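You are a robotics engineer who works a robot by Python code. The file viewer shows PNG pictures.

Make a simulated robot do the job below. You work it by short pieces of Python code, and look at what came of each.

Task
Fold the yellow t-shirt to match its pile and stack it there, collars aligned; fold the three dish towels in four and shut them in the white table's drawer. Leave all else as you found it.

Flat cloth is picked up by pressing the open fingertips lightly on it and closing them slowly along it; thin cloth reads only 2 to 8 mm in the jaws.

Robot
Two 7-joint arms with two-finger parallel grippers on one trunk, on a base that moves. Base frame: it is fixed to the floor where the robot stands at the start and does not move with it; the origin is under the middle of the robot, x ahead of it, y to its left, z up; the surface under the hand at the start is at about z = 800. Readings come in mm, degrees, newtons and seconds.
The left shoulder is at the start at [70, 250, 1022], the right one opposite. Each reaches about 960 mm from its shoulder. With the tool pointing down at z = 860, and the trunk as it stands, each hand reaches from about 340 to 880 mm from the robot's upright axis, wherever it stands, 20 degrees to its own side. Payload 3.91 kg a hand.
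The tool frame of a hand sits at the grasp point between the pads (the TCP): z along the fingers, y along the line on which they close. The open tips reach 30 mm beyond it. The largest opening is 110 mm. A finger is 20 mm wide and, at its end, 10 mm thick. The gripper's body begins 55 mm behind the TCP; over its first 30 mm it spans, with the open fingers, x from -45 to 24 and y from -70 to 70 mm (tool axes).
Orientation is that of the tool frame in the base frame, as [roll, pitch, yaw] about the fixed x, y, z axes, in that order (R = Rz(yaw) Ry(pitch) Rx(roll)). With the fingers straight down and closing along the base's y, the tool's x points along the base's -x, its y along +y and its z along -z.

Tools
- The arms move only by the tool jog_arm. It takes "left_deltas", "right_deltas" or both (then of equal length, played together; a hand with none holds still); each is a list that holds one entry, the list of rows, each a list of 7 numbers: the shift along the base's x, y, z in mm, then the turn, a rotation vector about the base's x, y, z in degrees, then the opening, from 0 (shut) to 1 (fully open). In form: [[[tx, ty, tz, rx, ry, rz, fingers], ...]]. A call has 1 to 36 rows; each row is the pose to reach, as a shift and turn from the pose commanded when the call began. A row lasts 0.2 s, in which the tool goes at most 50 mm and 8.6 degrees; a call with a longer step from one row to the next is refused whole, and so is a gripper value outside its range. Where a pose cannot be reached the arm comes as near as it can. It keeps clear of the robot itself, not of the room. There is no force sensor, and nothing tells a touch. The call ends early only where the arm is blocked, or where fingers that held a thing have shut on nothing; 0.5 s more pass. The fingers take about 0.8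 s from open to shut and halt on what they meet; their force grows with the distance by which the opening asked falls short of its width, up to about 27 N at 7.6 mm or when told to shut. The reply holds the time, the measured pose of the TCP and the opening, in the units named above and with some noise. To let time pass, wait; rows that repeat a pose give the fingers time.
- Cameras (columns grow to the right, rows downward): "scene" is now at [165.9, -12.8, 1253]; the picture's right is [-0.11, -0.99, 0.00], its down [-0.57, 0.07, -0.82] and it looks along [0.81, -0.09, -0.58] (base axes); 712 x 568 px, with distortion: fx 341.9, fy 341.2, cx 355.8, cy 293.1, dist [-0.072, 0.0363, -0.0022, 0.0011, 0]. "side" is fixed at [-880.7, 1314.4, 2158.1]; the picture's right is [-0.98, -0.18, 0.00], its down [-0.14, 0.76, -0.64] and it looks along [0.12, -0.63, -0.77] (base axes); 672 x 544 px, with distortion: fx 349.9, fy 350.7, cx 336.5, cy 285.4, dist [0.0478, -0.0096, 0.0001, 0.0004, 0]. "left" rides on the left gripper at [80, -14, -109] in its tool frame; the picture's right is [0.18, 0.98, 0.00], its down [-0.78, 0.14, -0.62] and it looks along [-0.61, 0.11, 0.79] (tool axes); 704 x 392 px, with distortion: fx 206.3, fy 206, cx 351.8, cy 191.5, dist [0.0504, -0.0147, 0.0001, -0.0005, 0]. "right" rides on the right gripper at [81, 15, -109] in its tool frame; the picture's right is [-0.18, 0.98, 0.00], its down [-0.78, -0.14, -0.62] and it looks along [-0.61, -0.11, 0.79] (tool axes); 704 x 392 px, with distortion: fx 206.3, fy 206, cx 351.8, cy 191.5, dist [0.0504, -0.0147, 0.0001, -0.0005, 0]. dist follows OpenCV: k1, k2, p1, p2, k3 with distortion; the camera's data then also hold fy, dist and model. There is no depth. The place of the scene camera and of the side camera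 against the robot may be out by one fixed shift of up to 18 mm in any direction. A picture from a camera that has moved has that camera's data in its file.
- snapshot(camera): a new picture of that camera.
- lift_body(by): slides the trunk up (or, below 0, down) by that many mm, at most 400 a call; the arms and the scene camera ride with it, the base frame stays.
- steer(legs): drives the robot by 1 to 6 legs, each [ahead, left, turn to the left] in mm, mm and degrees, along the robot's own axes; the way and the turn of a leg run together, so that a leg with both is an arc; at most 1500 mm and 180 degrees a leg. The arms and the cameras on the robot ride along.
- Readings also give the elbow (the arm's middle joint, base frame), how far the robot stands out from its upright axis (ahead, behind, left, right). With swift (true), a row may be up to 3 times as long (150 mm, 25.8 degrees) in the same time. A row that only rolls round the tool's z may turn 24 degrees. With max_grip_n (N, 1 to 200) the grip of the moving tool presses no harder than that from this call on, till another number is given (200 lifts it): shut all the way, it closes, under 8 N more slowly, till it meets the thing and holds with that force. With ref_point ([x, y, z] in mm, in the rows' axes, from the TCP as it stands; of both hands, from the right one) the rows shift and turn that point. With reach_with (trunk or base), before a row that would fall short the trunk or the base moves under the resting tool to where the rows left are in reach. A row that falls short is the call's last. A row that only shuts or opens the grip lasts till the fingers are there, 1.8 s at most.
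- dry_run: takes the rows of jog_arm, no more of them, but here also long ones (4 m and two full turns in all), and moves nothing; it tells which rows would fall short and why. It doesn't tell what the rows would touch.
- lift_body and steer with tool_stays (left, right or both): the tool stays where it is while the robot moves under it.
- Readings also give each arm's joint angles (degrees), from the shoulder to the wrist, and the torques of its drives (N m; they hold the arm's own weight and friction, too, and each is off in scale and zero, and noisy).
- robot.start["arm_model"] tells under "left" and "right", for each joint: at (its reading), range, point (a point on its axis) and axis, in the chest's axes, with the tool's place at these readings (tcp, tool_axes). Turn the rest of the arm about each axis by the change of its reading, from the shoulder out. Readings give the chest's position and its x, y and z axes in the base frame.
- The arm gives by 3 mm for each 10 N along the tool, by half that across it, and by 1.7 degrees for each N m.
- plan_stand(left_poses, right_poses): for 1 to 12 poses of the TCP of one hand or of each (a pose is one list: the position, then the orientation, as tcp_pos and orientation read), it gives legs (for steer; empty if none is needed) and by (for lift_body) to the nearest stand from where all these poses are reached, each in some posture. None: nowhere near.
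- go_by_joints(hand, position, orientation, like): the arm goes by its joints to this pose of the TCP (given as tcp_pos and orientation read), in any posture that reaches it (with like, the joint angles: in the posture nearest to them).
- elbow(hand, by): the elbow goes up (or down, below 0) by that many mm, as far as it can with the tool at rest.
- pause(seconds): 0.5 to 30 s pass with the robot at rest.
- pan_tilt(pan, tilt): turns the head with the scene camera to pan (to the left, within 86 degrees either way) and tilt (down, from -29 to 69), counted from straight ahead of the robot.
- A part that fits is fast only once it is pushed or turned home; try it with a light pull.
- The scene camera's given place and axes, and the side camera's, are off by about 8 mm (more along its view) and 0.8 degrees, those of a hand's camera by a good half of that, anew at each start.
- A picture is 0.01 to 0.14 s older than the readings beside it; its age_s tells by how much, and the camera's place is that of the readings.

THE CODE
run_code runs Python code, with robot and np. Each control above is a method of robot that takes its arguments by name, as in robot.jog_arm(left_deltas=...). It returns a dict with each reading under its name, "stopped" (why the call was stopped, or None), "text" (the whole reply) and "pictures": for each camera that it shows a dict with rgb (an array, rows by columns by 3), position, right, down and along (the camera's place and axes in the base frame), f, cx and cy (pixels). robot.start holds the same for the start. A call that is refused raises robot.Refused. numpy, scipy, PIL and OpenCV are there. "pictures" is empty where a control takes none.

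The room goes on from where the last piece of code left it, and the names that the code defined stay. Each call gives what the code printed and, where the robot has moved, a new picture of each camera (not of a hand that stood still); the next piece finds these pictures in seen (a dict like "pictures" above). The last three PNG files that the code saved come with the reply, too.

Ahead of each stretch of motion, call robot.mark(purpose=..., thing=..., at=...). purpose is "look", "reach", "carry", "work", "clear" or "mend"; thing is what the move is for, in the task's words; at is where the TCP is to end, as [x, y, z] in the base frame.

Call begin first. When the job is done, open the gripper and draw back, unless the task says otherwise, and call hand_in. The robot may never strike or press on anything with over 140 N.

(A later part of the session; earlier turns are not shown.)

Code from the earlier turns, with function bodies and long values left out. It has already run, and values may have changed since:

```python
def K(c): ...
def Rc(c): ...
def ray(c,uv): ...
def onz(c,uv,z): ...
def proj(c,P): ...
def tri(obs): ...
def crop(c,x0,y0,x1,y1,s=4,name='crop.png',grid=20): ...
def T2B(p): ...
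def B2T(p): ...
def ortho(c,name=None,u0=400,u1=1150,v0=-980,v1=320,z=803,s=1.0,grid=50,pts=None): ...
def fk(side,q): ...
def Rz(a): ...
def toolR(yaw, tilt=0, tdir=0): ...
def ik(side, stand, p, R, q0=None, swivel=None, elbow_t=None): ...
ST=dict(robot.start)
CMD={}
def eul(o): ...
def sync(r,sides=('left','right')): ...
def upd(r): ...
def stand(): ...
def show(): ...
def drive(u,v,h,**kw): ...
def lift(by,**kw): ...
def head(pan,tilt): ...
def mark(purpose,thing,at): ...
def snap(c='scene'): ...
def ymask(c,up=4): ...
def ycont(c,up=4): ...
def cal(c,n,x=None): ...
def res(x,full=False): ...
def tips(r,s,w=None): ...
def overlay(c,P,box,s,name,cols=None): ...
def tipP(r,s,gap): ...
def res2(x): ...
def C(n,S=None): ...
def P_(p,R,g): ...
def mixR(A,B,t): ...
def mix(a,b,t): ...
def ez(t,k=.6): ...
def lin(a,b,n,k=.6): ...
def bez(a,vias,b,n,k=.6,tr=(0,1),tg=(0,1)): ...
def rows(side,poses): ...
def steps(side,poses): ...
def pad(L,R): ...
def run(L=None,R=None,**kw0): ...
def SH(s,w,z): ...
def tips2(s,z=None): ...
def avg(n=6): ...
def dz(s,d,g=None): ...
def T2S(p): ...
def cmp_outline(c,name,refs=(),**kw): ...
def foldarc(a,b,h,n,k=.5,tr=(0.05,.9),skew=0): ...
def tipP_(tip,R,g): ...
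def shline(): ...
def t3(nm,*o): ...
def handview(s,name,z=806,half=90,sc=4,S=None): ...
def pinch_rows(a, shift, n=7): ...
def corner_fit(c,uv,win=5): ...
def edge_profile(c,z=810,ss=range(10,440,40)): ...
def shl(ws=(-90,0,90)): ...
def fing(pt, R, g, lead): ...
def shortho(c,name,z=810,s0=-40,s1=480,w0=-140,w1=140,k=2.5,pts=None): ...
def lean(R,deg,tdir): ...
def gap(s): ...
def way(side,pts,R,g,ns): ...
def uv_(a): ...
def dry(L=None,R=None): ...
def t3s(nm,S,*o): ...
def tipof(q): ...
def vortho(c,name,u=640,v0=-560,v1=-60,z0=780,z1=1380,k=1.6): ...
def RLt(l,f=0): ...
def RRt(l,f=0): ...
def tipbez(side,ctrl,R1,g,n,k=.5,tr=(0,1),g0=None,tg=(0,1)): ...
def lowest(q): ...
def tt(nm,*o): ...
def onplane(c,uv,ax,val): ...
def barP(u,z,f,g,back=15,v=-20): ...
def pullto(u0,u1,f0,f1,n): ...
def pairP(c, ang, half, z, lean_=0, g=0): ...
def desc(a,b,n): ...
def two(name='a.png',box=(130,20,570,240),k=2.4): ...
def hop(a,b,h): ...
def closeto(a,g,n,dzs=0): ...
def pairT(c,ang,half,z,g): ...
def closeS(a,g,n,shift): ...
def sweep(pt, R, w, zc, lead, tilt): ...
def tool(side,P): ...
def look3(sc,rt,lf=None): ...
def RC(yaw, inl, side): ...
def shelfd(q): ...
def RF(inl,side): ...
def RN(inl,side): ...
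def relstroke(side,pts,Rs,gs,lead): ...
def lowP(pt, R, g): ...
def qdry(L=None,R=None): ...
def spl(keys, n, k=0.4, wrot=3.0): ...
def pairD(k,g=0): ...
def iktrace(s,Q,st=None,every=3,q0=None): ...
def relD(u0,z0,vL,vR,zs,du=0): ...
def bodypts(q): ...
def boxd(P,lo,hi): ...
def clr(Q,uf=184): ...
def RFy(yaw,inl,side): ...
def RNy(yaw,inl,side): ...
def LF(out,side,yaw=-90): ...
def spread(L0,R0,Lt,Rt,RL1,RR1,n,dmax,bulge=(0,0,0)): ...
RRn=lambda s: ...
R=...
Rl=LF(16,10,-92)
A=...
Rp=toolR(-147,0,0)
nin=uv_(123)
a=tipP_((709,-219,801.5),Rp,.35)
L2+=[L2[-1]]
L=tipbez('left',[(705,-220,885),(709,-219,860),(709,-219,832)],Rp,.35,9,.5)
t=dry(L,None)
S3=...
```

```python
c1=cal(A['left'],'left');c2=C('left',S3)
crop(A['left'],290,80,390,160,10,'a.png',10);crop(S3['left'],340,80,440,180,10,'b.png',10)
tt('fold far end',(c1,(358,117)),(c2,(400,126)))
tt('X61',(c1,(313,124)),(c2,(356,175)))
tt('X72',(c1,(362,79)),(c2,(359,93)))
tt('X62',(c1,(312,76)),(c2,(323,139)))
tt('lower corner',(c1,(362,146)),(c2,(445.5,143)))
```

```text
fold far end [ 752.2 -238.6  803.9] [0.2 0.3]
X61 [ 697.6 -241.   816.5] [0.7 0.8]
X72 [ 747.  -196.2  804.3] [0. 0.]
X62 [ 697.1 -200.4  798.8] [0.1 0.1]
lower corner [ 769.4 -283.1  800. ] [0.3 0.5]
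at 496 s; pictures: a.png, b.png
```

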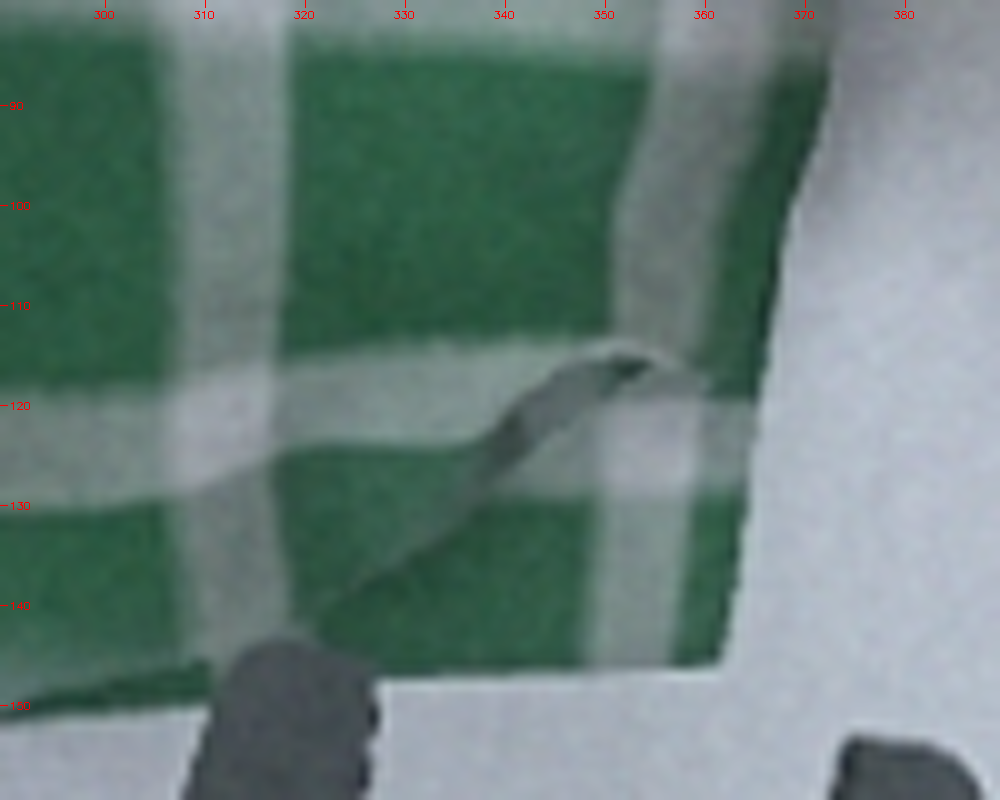

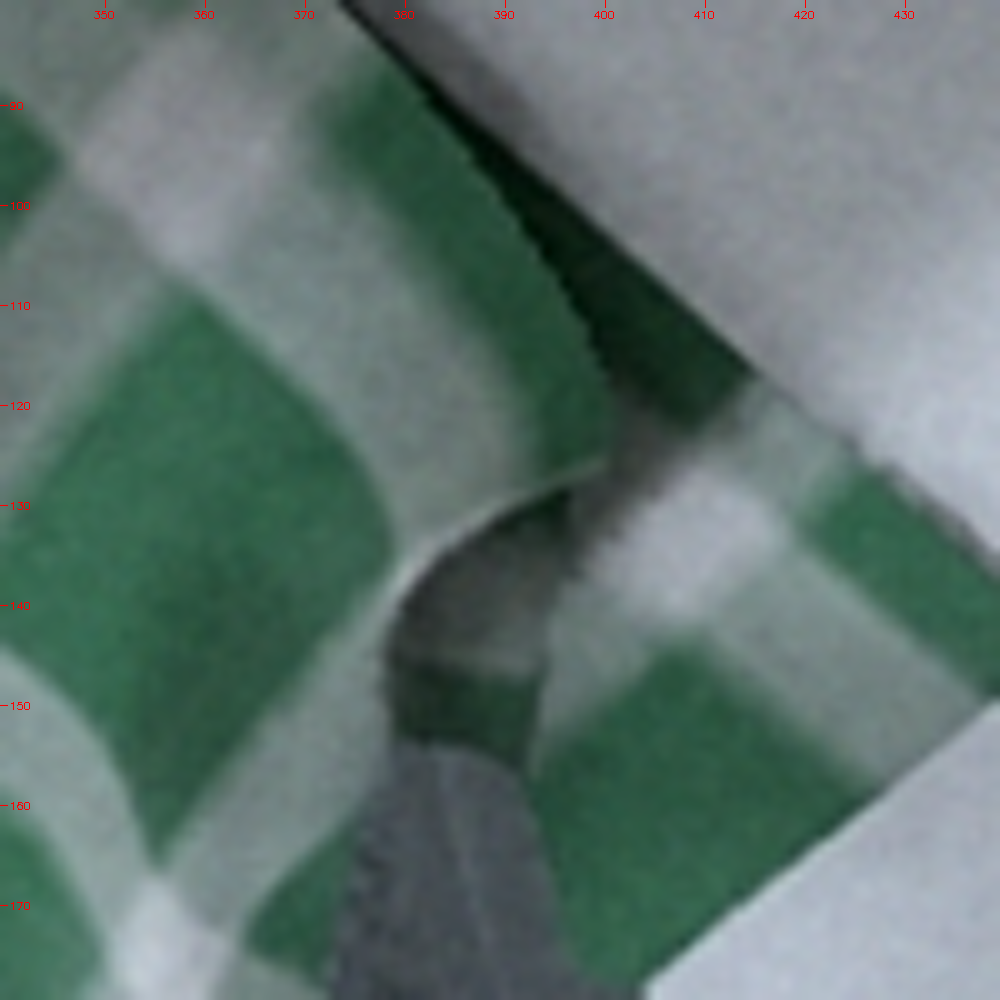

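```python
Rp=toolR(-144,0,0);nin=uv_(126)
a=tipP_((717,-240,807),Rp,.38)
L=[tipP_((714,-233,828),Rp,.38),tipP_((717,-240,817),Rp,.38),a]
b=P_(a['p']-nin*5,Rp,0)
L+=lin(a,b,6,0)+[b]
t=dry(L,None)
if 'every row' in t:
    mark('mend','green dish towel',b['p']);run(L,None);print('gap',gap('left'),ST['left_grip_width'])
    S3={n:snap(n) for n in('left',)};crop(S3['left'],250,60,470,220,5,'a.png',20)
```

```text
left rows 10 maxstep [15.4  3. ]
left hand would fall short: row 1, 2, 3, 4, 5, 6, 7, 8, 9, 10 (row 1: joint 2 at its end (1 is at the shoulder); short by 3.0 mm and 1.0 degrees; the last pose is in reach with the trunk moved by -100.0 mm; with reach_with the robot looks for a place from which the rows are in reach)
at 496 s; pictures: scene, side
```

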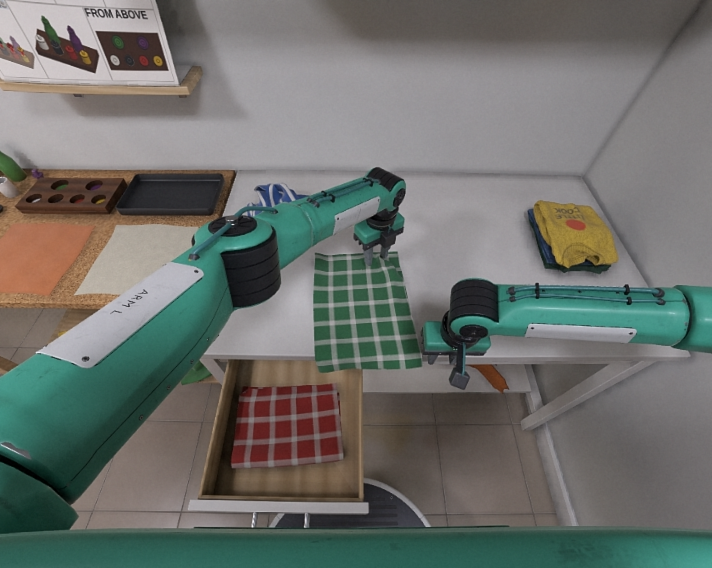

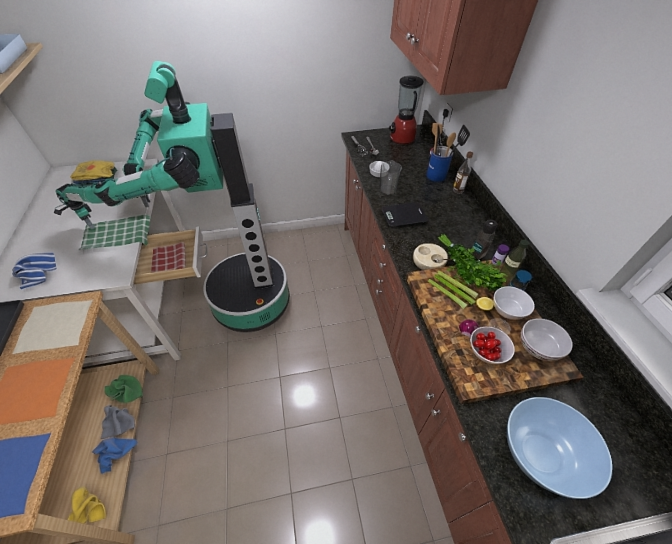

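```python
for ln,d in[(6,-54),(8,-20),(12,-10),(10,-54),(15,0)]:
    Rp=lean(toolR(-144,0,0),ln,d)
    a=tipP_((717,-240,808),Rp,.38);b=P_(a['p']-nin*5,Rp,0)
    L=[mix(CMD['left'],a,.4),mix(CMD['left'],a,.8),a]+lin(a,b,6,0)+[b]
    print(ln,d,qdry(L,None)[:150],round(lowest(a),1))
```

```text
6 -54 every row is in reach 804.8
8 -20 every row is in reach 803.7
12 -10 every row is in reach 801.9
10 -54 every row is in reach 802.6
15 0 every row is in reach 801.2
at 496 s; pictures: scene, side
```

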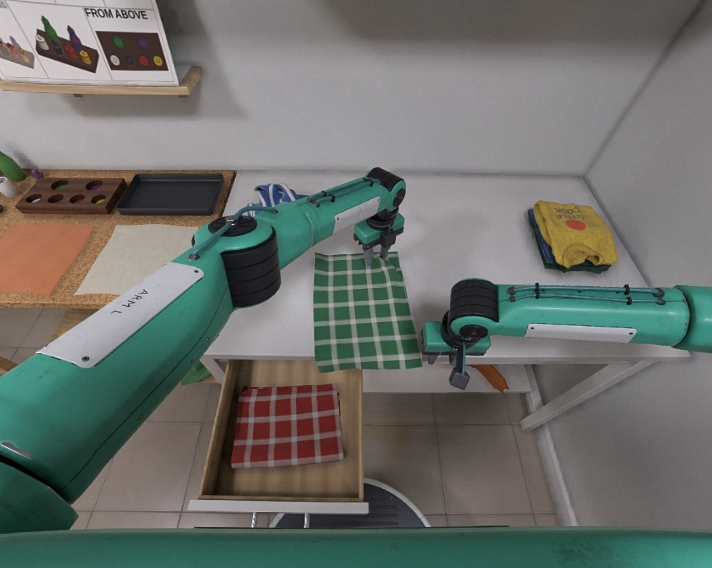

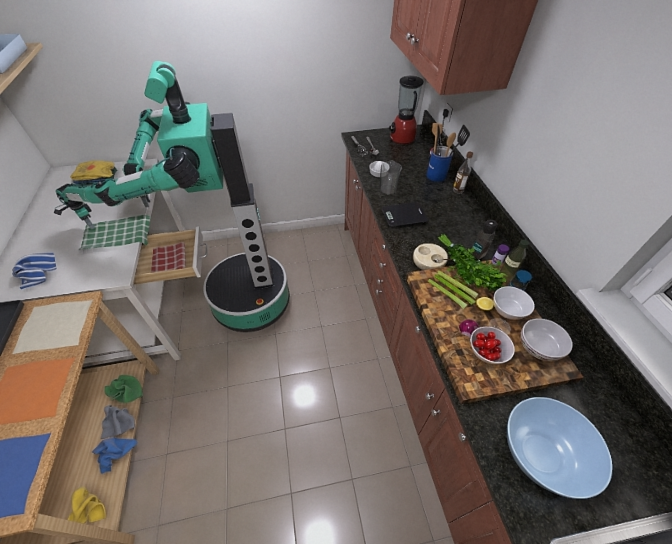

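```python
Rp=lean(toolR(-144,0,0),6,-54)
a=tipP_((717,-241,809),Rp,.38);b=tipP_(np.array((717,-241,806.5))-nin*4,Rp,0)
L=[mix(CMD['left'],a,.4),mix(CMD['left'],a,.8),a]+lin(a,b,6,0)+[b]
t=dry(L,None)
if 'every row' in t:
    mark('mend','green dish towel',b['p']);run(L,None);print('gap',gap('left'),ST['left_grip_width'])
    S3={n:snap(n) for n in('left',)};crop(S3['left'],250,60,470,220,5,'a.png',20)
    if ST['left_grip_width']>1:
        L=tipbez('left',[(715,-238,830),(712,-232,862)],lean(toolR(-144,0,0),25,-54),0,5,.5)
        run(L,None);print(ST['left_grip_width'])
        S3={n:snap(n) for n in('left','scene')};crop(S3['left'],250,40,470,220,5,'b.png',20);crop(S3['scene'],340,225,420,295,12,'c.png',10)
```

```text
left rows 10 maxstep [12.4  2.7]
every row is in reach
gap 0.7 2.7
2.3
at 502 s; pictures: scene, left, side, a.png, b.png, c.png
```

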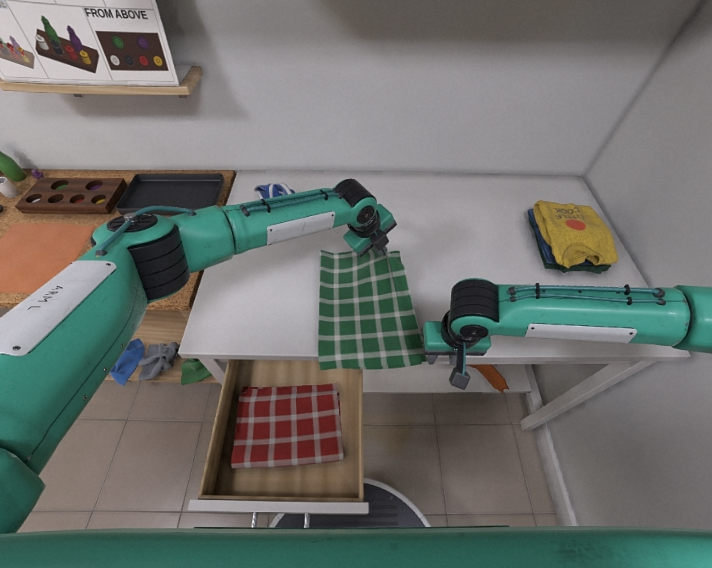

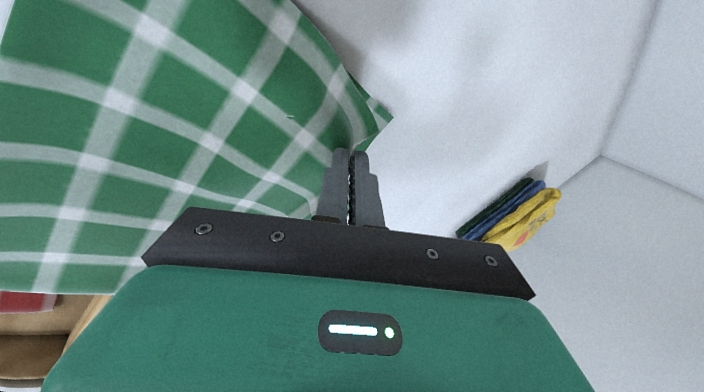

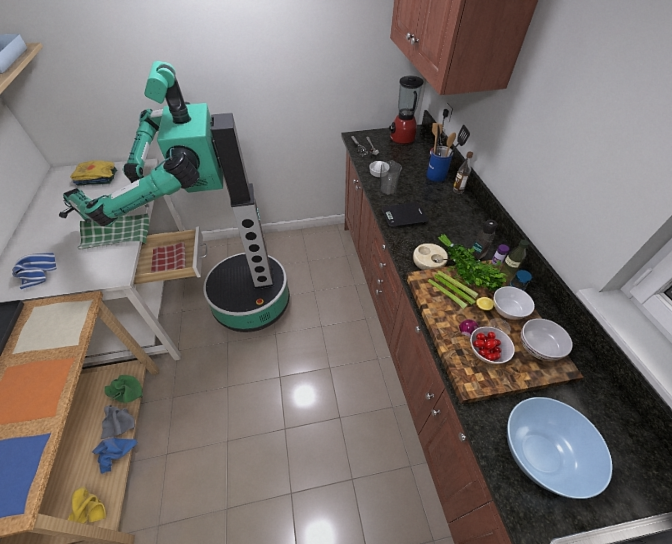

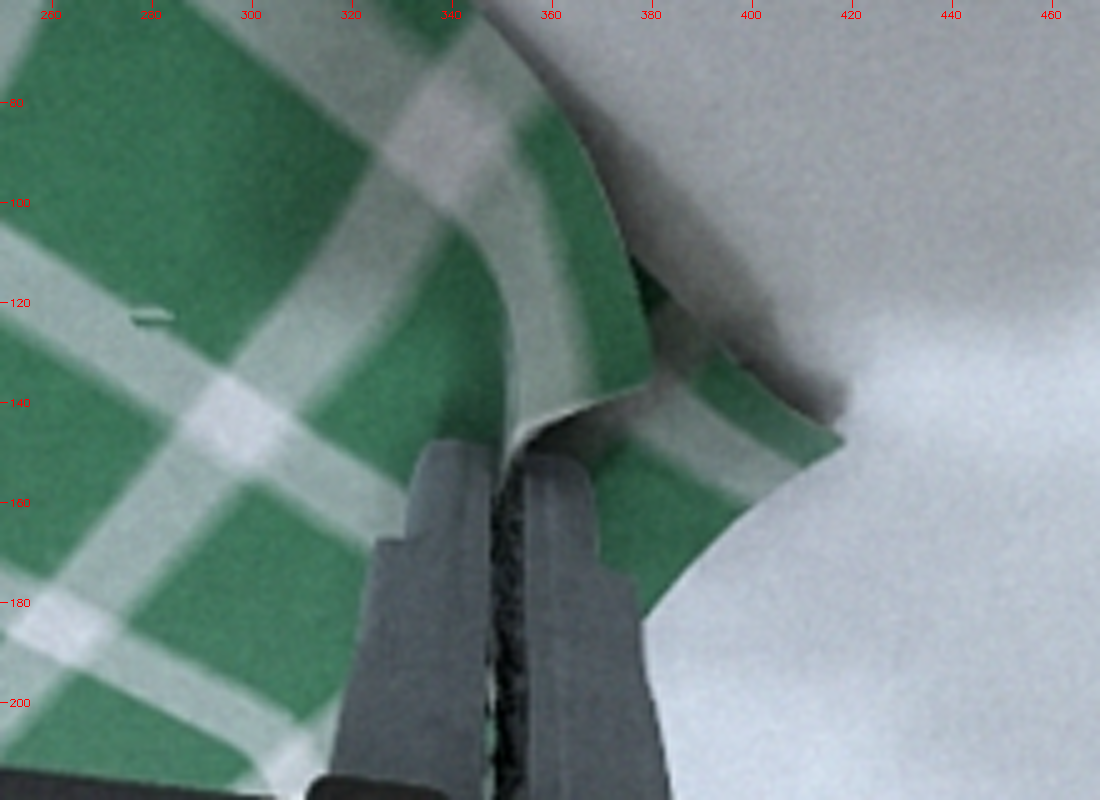

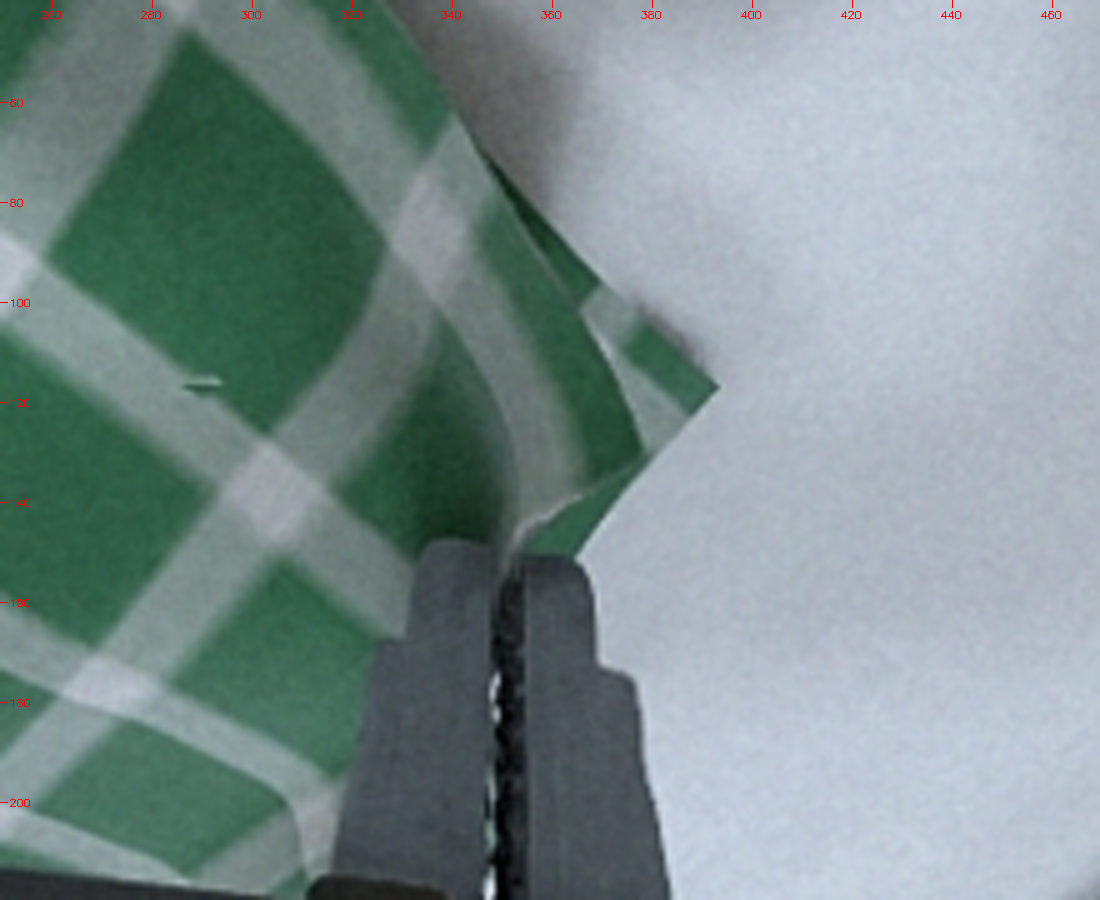

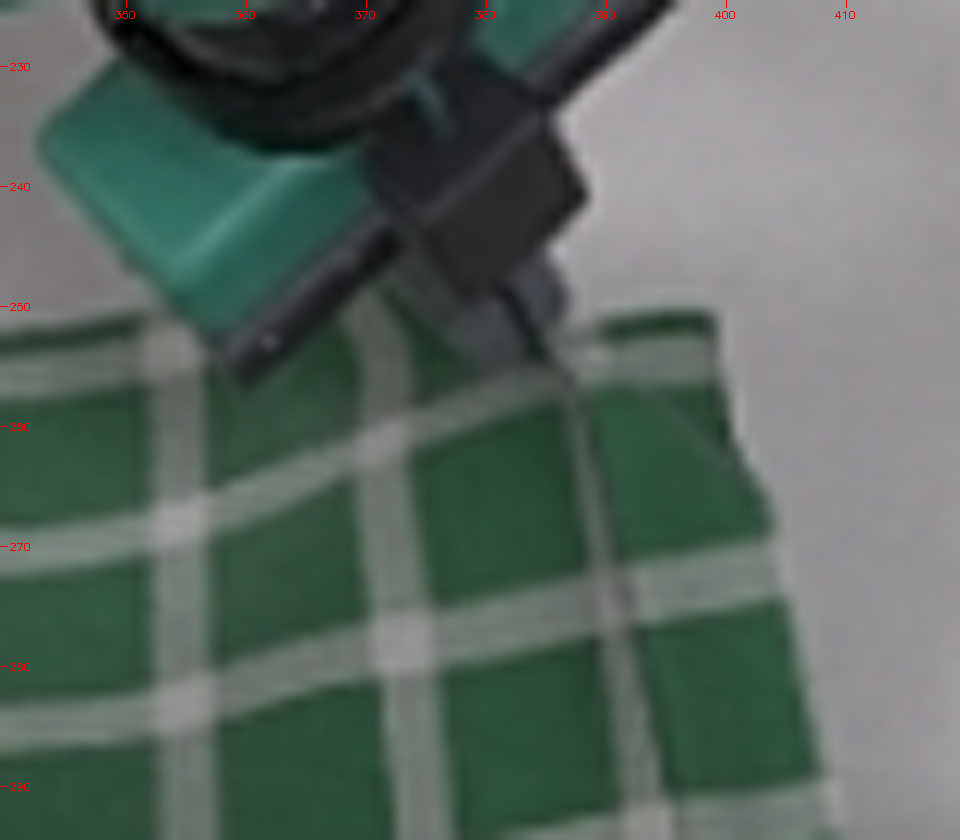

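```python
R=tipbez('right',[(410,-335,855),(398,-325,830)],RRt(18,82),.62,18,.4,tg=(.2,.8))
t=dry(None,R)
print([round(lowest(q)) for q in R],[round(tipof(q)[0]) for q in R])
if 'every row' in t:
    mark('reach','green dish towel',R[-1]['p']);run(None,R);show()
    S3={n:snap(n) for n in('right',)};c=C('right',S3);uv=proj(c,T2B(tipof(CMD['left'])))[0].astype(int);print(uv)
    crop(S3['right'],uv[0]-50,uv[1]-50,uv[0]+50,uv[1]+50,10,'a.png',10)
```

```text
right rows 18 maxstep [5.5 8. ]
every row is in reach
[853, 851, 848, 846, 842, 838, 833, 829, 823, 818, 812, 807, 801, 796, 793, 790, 788, 786] [428, 426, 425, 423, 420, 418, 416, 414, 412, 410, 408, 406, 404, 403, 401, 400, 399, 398]
t 505.6 stopped None stand [  -9.8 -149.6   -0.1 1296.7] out [770.0, 290.0, 350.0, 610.0]
  left tcp [ 705.  -221.9  889.7] cmd [ 704.5 -221.7  889.2] w 2.3 elb [ 432.  126. 1157.] q [ 70.   7. -92.  60.  74. -51. -89.] tq [27.2 -2.6 11.2  1.7 -0.1  0.3  0. ]
  right tcp [ 369.5 -334.6  833.4] cmd [ 369.7 -334.3  834. ] w 67.5 elb [ 250. -681. 1083.] q [  44.   46. -126.  114.  -68.  -82.   36.] tq [ 9.9  6.1  3.4 10.3 -0.8 -0.8 -0.1]
[313  87]
at 506 s; pictures: scene, right, side, a.png
```

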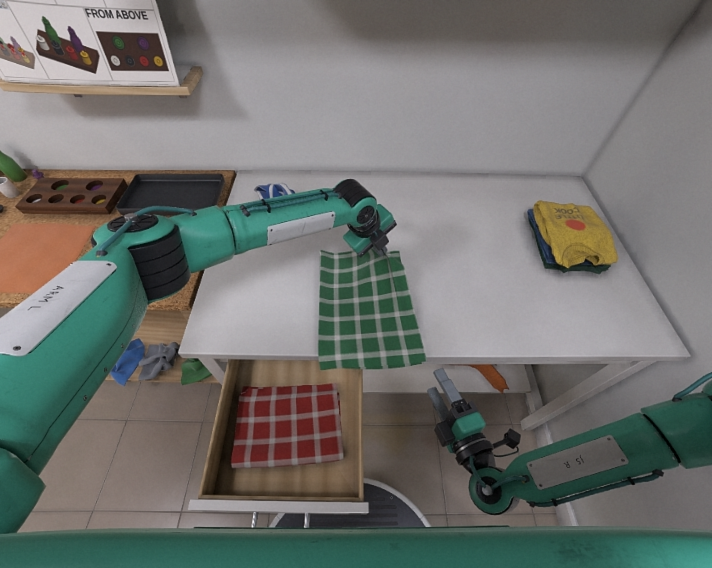

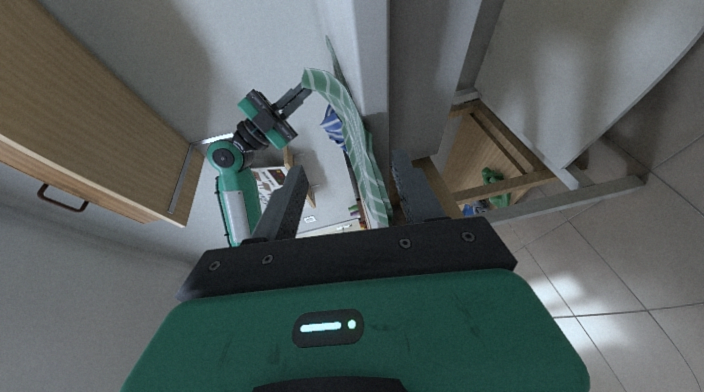

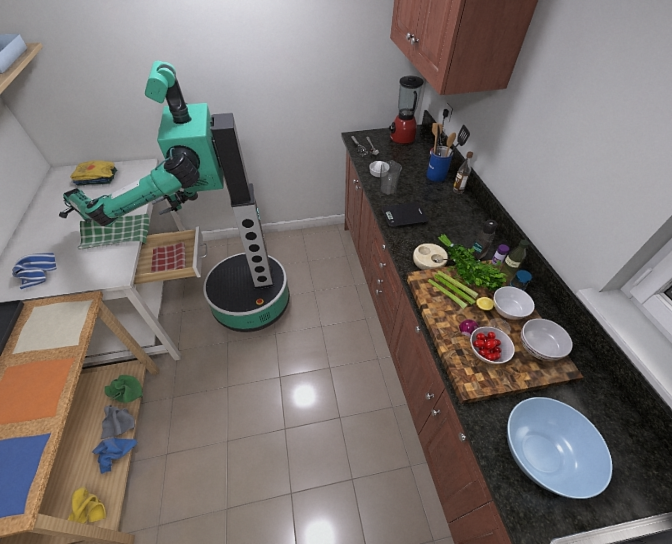

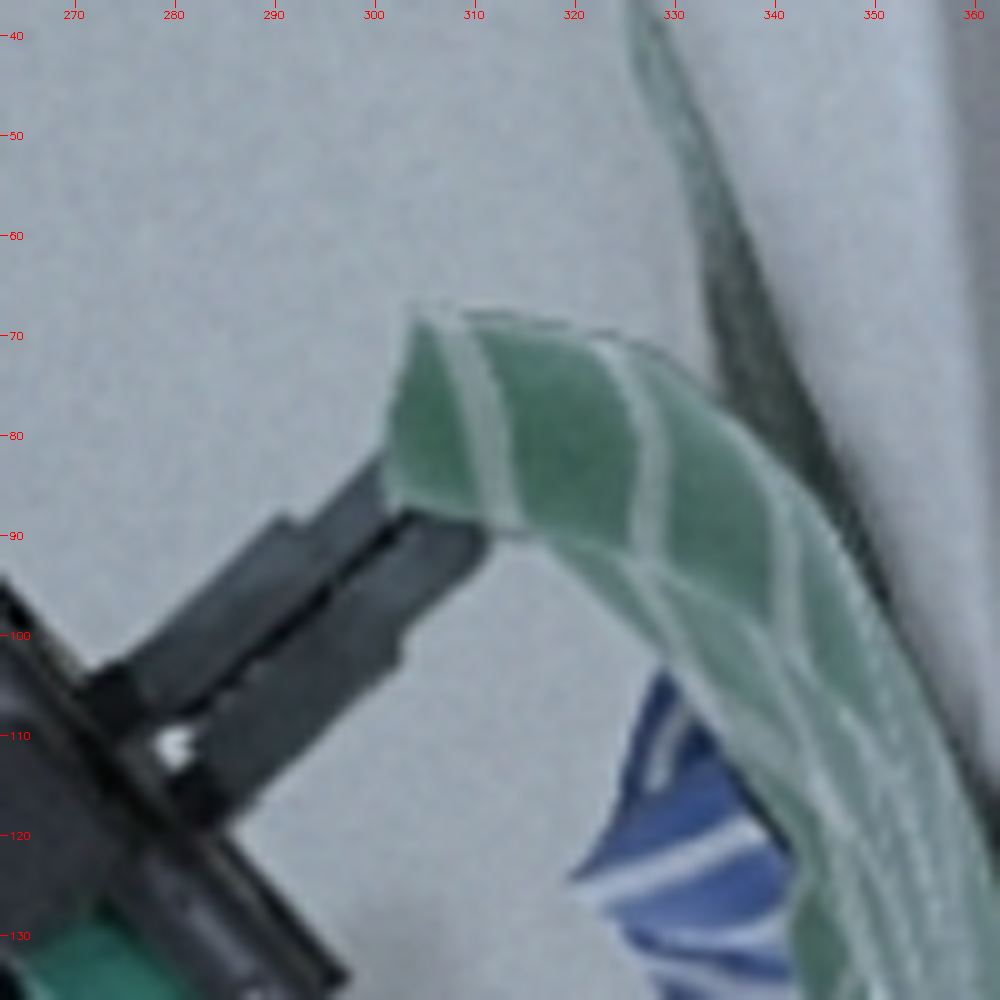

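```python
Rp=lean(toolR(-140,0,0),28,-50)
L=tipbez('left',[(685,-205,895),(640,-160,885),(618,-135,824)],Rp,0,9,.5)
t=dry(L,None)
if 'every row' in t:
    mark('mend','green dish towel',L[-1]['p']);run(L,None);show()
    S3={n:snap(n) for n in('left','scene','right')};crop(S3['left'],250,20,530,220,4,'a.png',20);crop(S3['scene'],315,235,425,325,9,'b.png',10)
```

```text
left rows 9 maxstep [22.   0.6]
every row is in reach
t 508.5 stopped None stand [  -9.8 -149.6   -0.1 1295.3] out [660.0, 290.0, 480.0, 610.0]
  left tcp [ 609.9 -124.2  850.8] cmd [ 608.9 -124.2  850.5] w 2.3 elb [ 391.  257. 1141.] q [ 65.  26. -97.  88.  57. -46. -69.] tq [23.8 -0.2 12.2  2.7 -0.2  0.3  0. ]
  right tcp [ 369.5 -334.   833.6] cmd [ 369.7 -334.3  834. ] w 67.5 elb [ 251. -682. 1083.] q [  44.   47. -126.  114.  -67.  -82.   36.] tq [10.   6.6  4.7 10.2 -0.9 -0.7 -0.2]
at 509 s; pictures: scene, left, side, a.png, b.png
```

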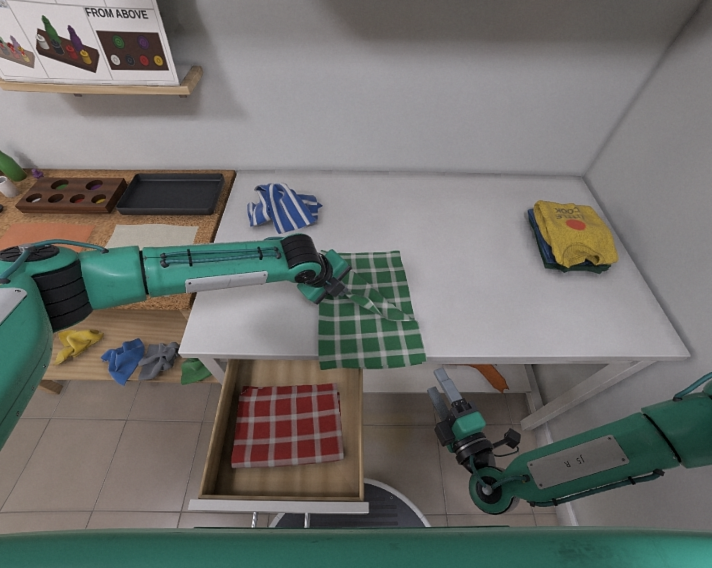

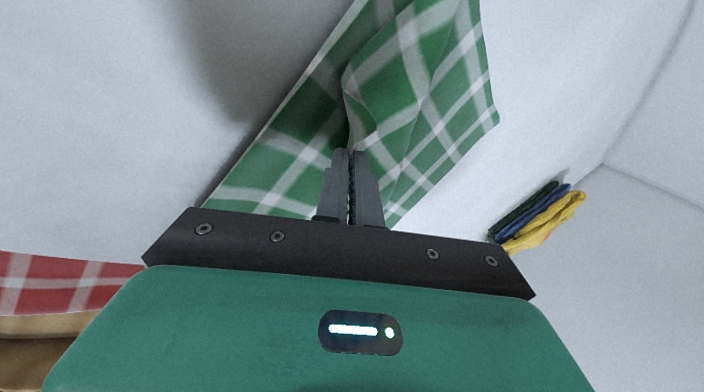

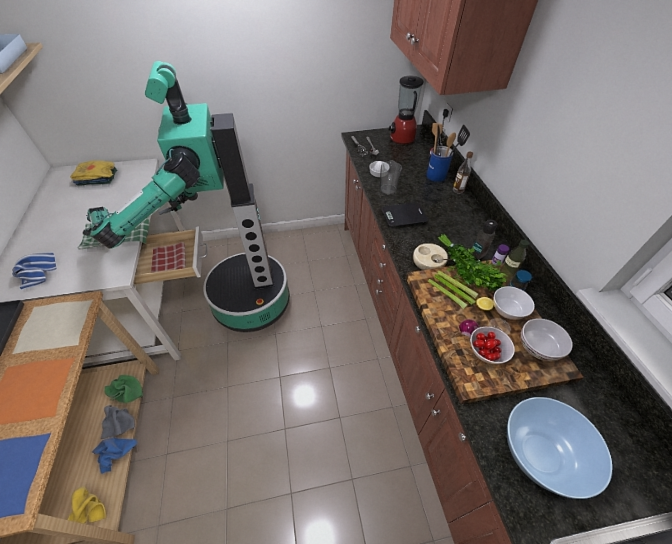

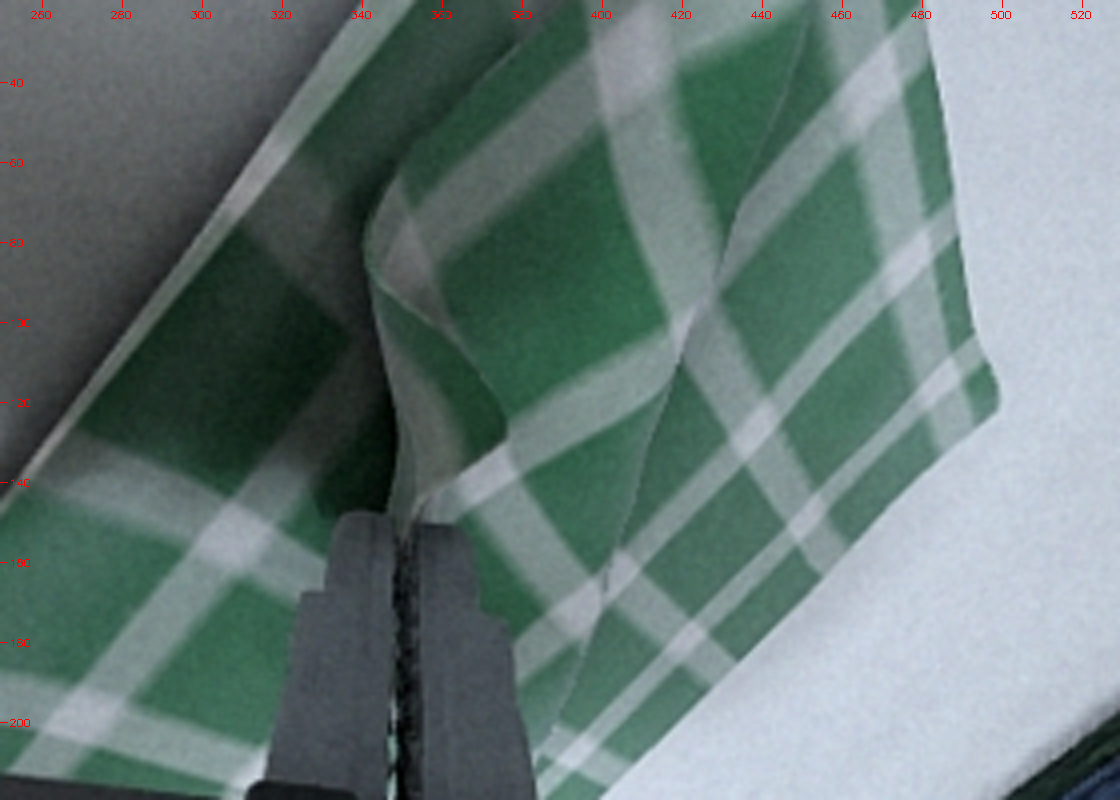

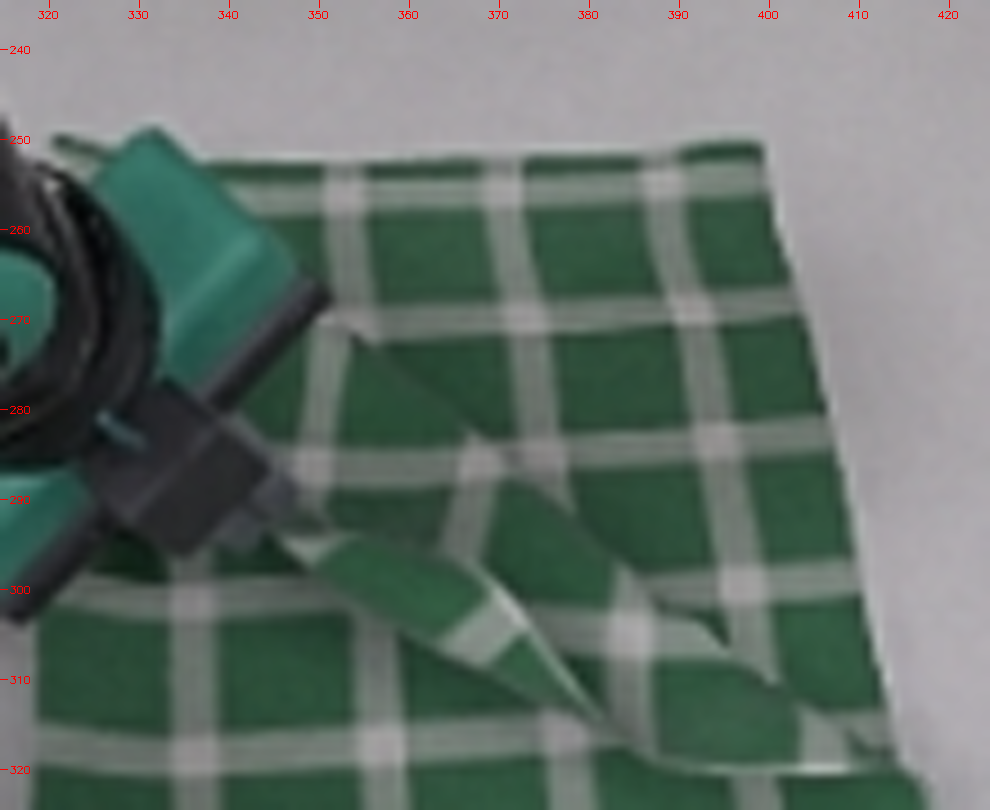

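```python
a=CMD['left'];R1=lean(toolR(-140,0,0),12,-50);ni=uv_(130)
t0=tipof(a)
L=[tipP_(t0+[0,0,-3],a['R'],.06),tipP_(t0+ni*3+[0,0,-1],mixR(a['R'],R1,.3),.18),tipP_(t0+ni*4+[0,0,14],mixR(a['R'],R1,.65),.25),tipP_(t0+[2,0,32],R1,.3)]
t=dry(L,None)
if 'every row' in t:
    mark('mend','green dish towel',L[-1]['p']);run(L,None);show()
    S3={n:snap(n) for n in('left','scene','right')};crop(S3['left'],270,40,490,220,5,'a.png',20);crop(S3['scene'],315,235,425,325,9,'b.png',10)
    ortho(C('left',S3),'c.png',u0=570,u1=730,v0=-240,v1=-70,z=812,s=6,grid=10,pts=tips2('left'))
```

```text
left rows 4 maxstep [20.5  5.6]
every row is in reach
t 509.9 stopped None stand [  -9.8 -149.6   -0.1 1295.3] out [690.0, 290.0, 440.0, 610.0]
  left tcp [ 616.4 -130.3  886. ] cmd [ 616.  -130.2  885.3] w 32.8 elb [ 420.  217. 1175.] q [ 72.  20. -97.  82.  71. -63. -74.] tq [25.1 -0.6 12.3  2.3 -0.2 -0.   0. ]
  right tcp [ 369.6 -334.5  833.4] cmd [ 369.7 -334.3  834. ] w 67.5 elb [ 251. -682. 1083.] q [  44.   47. -126.  114.  -67.  -82.   36.] tq [ 9.4  7.6  4.  10.6 -0.9 -0.6 -0.1]
at 510 s; pictures: scene, left, side, a.png, b.png, c.png
```

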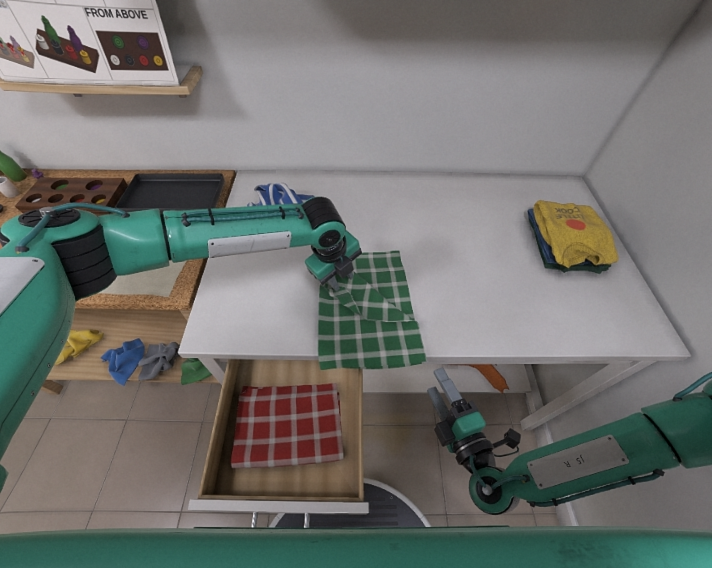

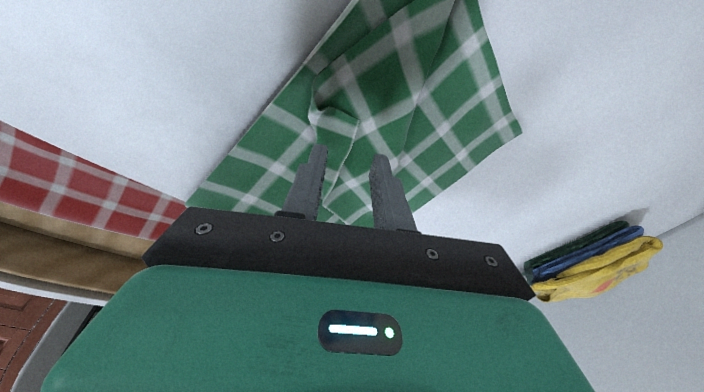

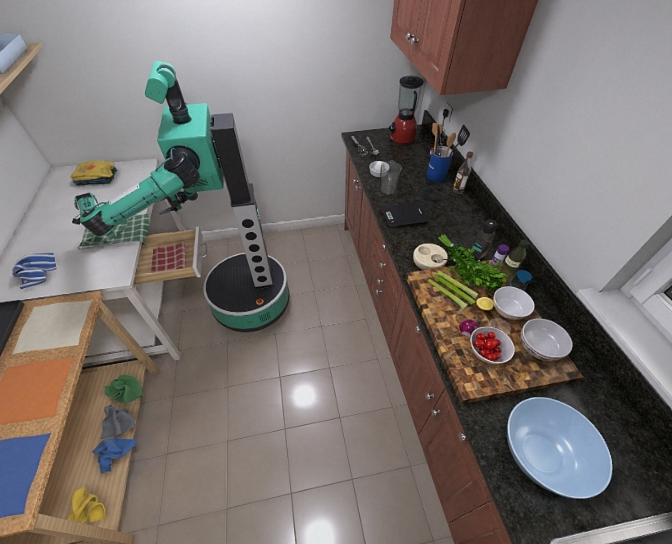

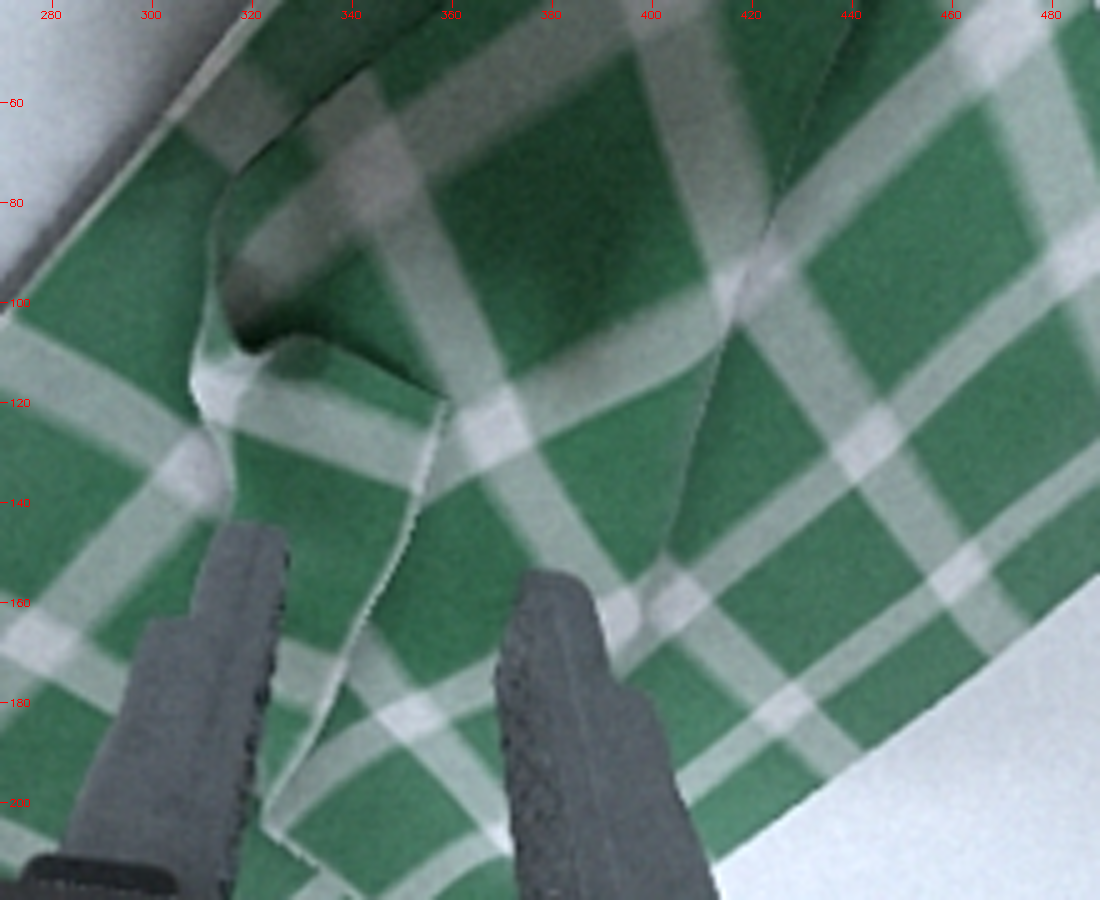

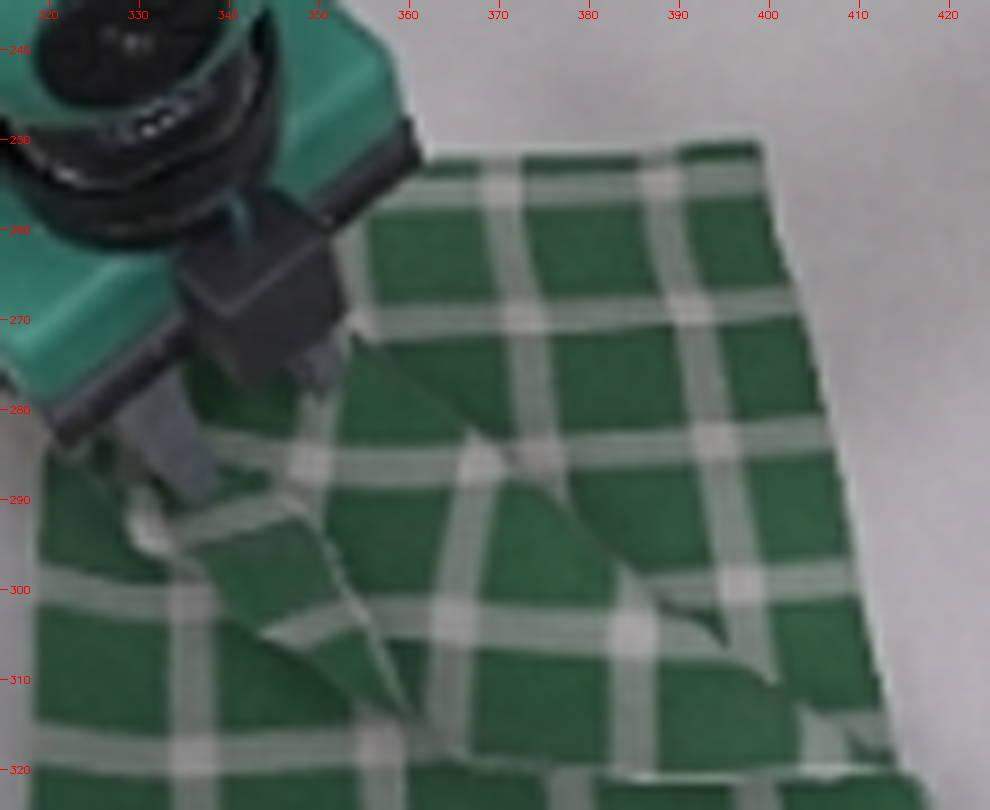

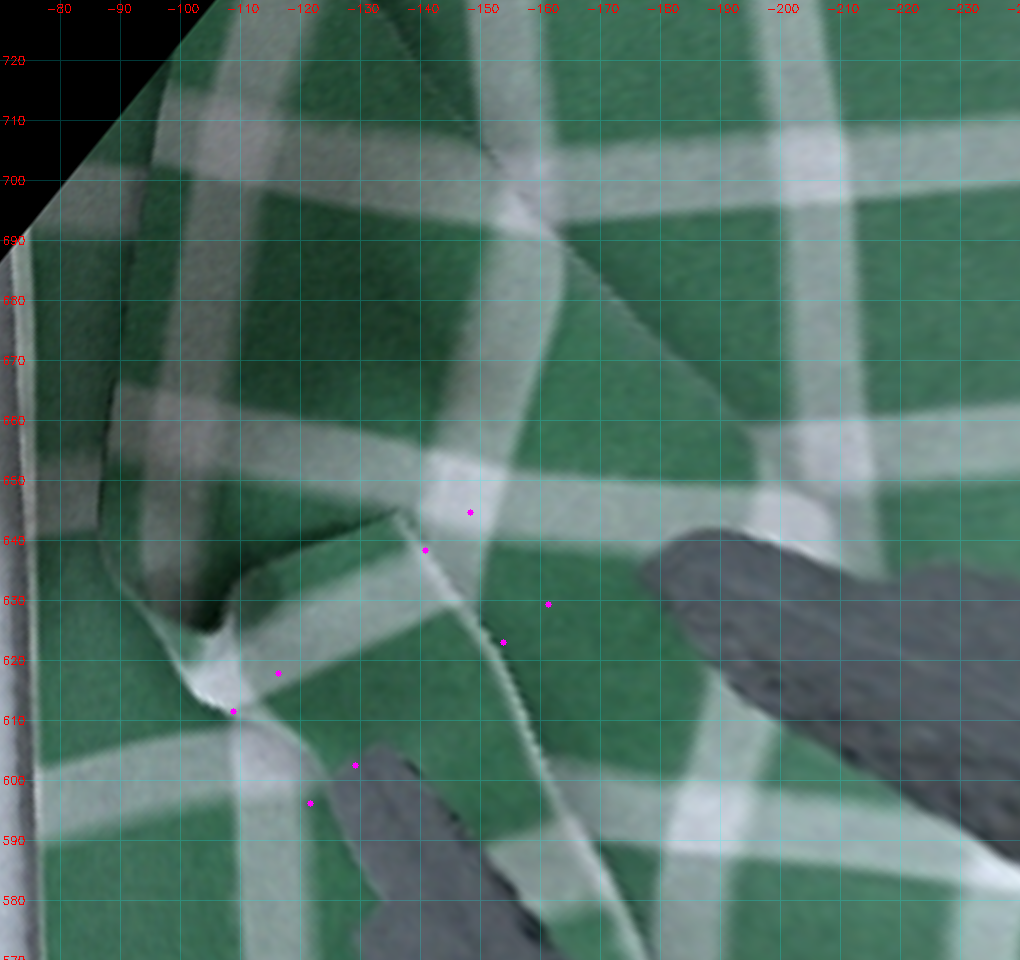

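```python
Rp=toolR(-60,0,0)
a=tipP_((613.5,-140,803),Rp,.31)
L=tipbez('left',[(616,-138,850),(613.5,-140,835),(613.5,-140,820)],Rp,.31,11,.3)+[tipP_((613.5,-140,809),Rp,.31),a]
t=dry(L,None)
if 'every row' in t:
    mark('mend','green dish towel',a['p']);run(L,None);print('gap',gap('left'))
    S3={n:snap(n) for n in('left',)};crop(S3['left'],270,80,450,220,6,'a.png',20)
```

```text
left rows 13 maxstep [11.   8.4]
every row is in reach
gap 1.4
at 513 s; pictures: scene, left, side, a.png
```

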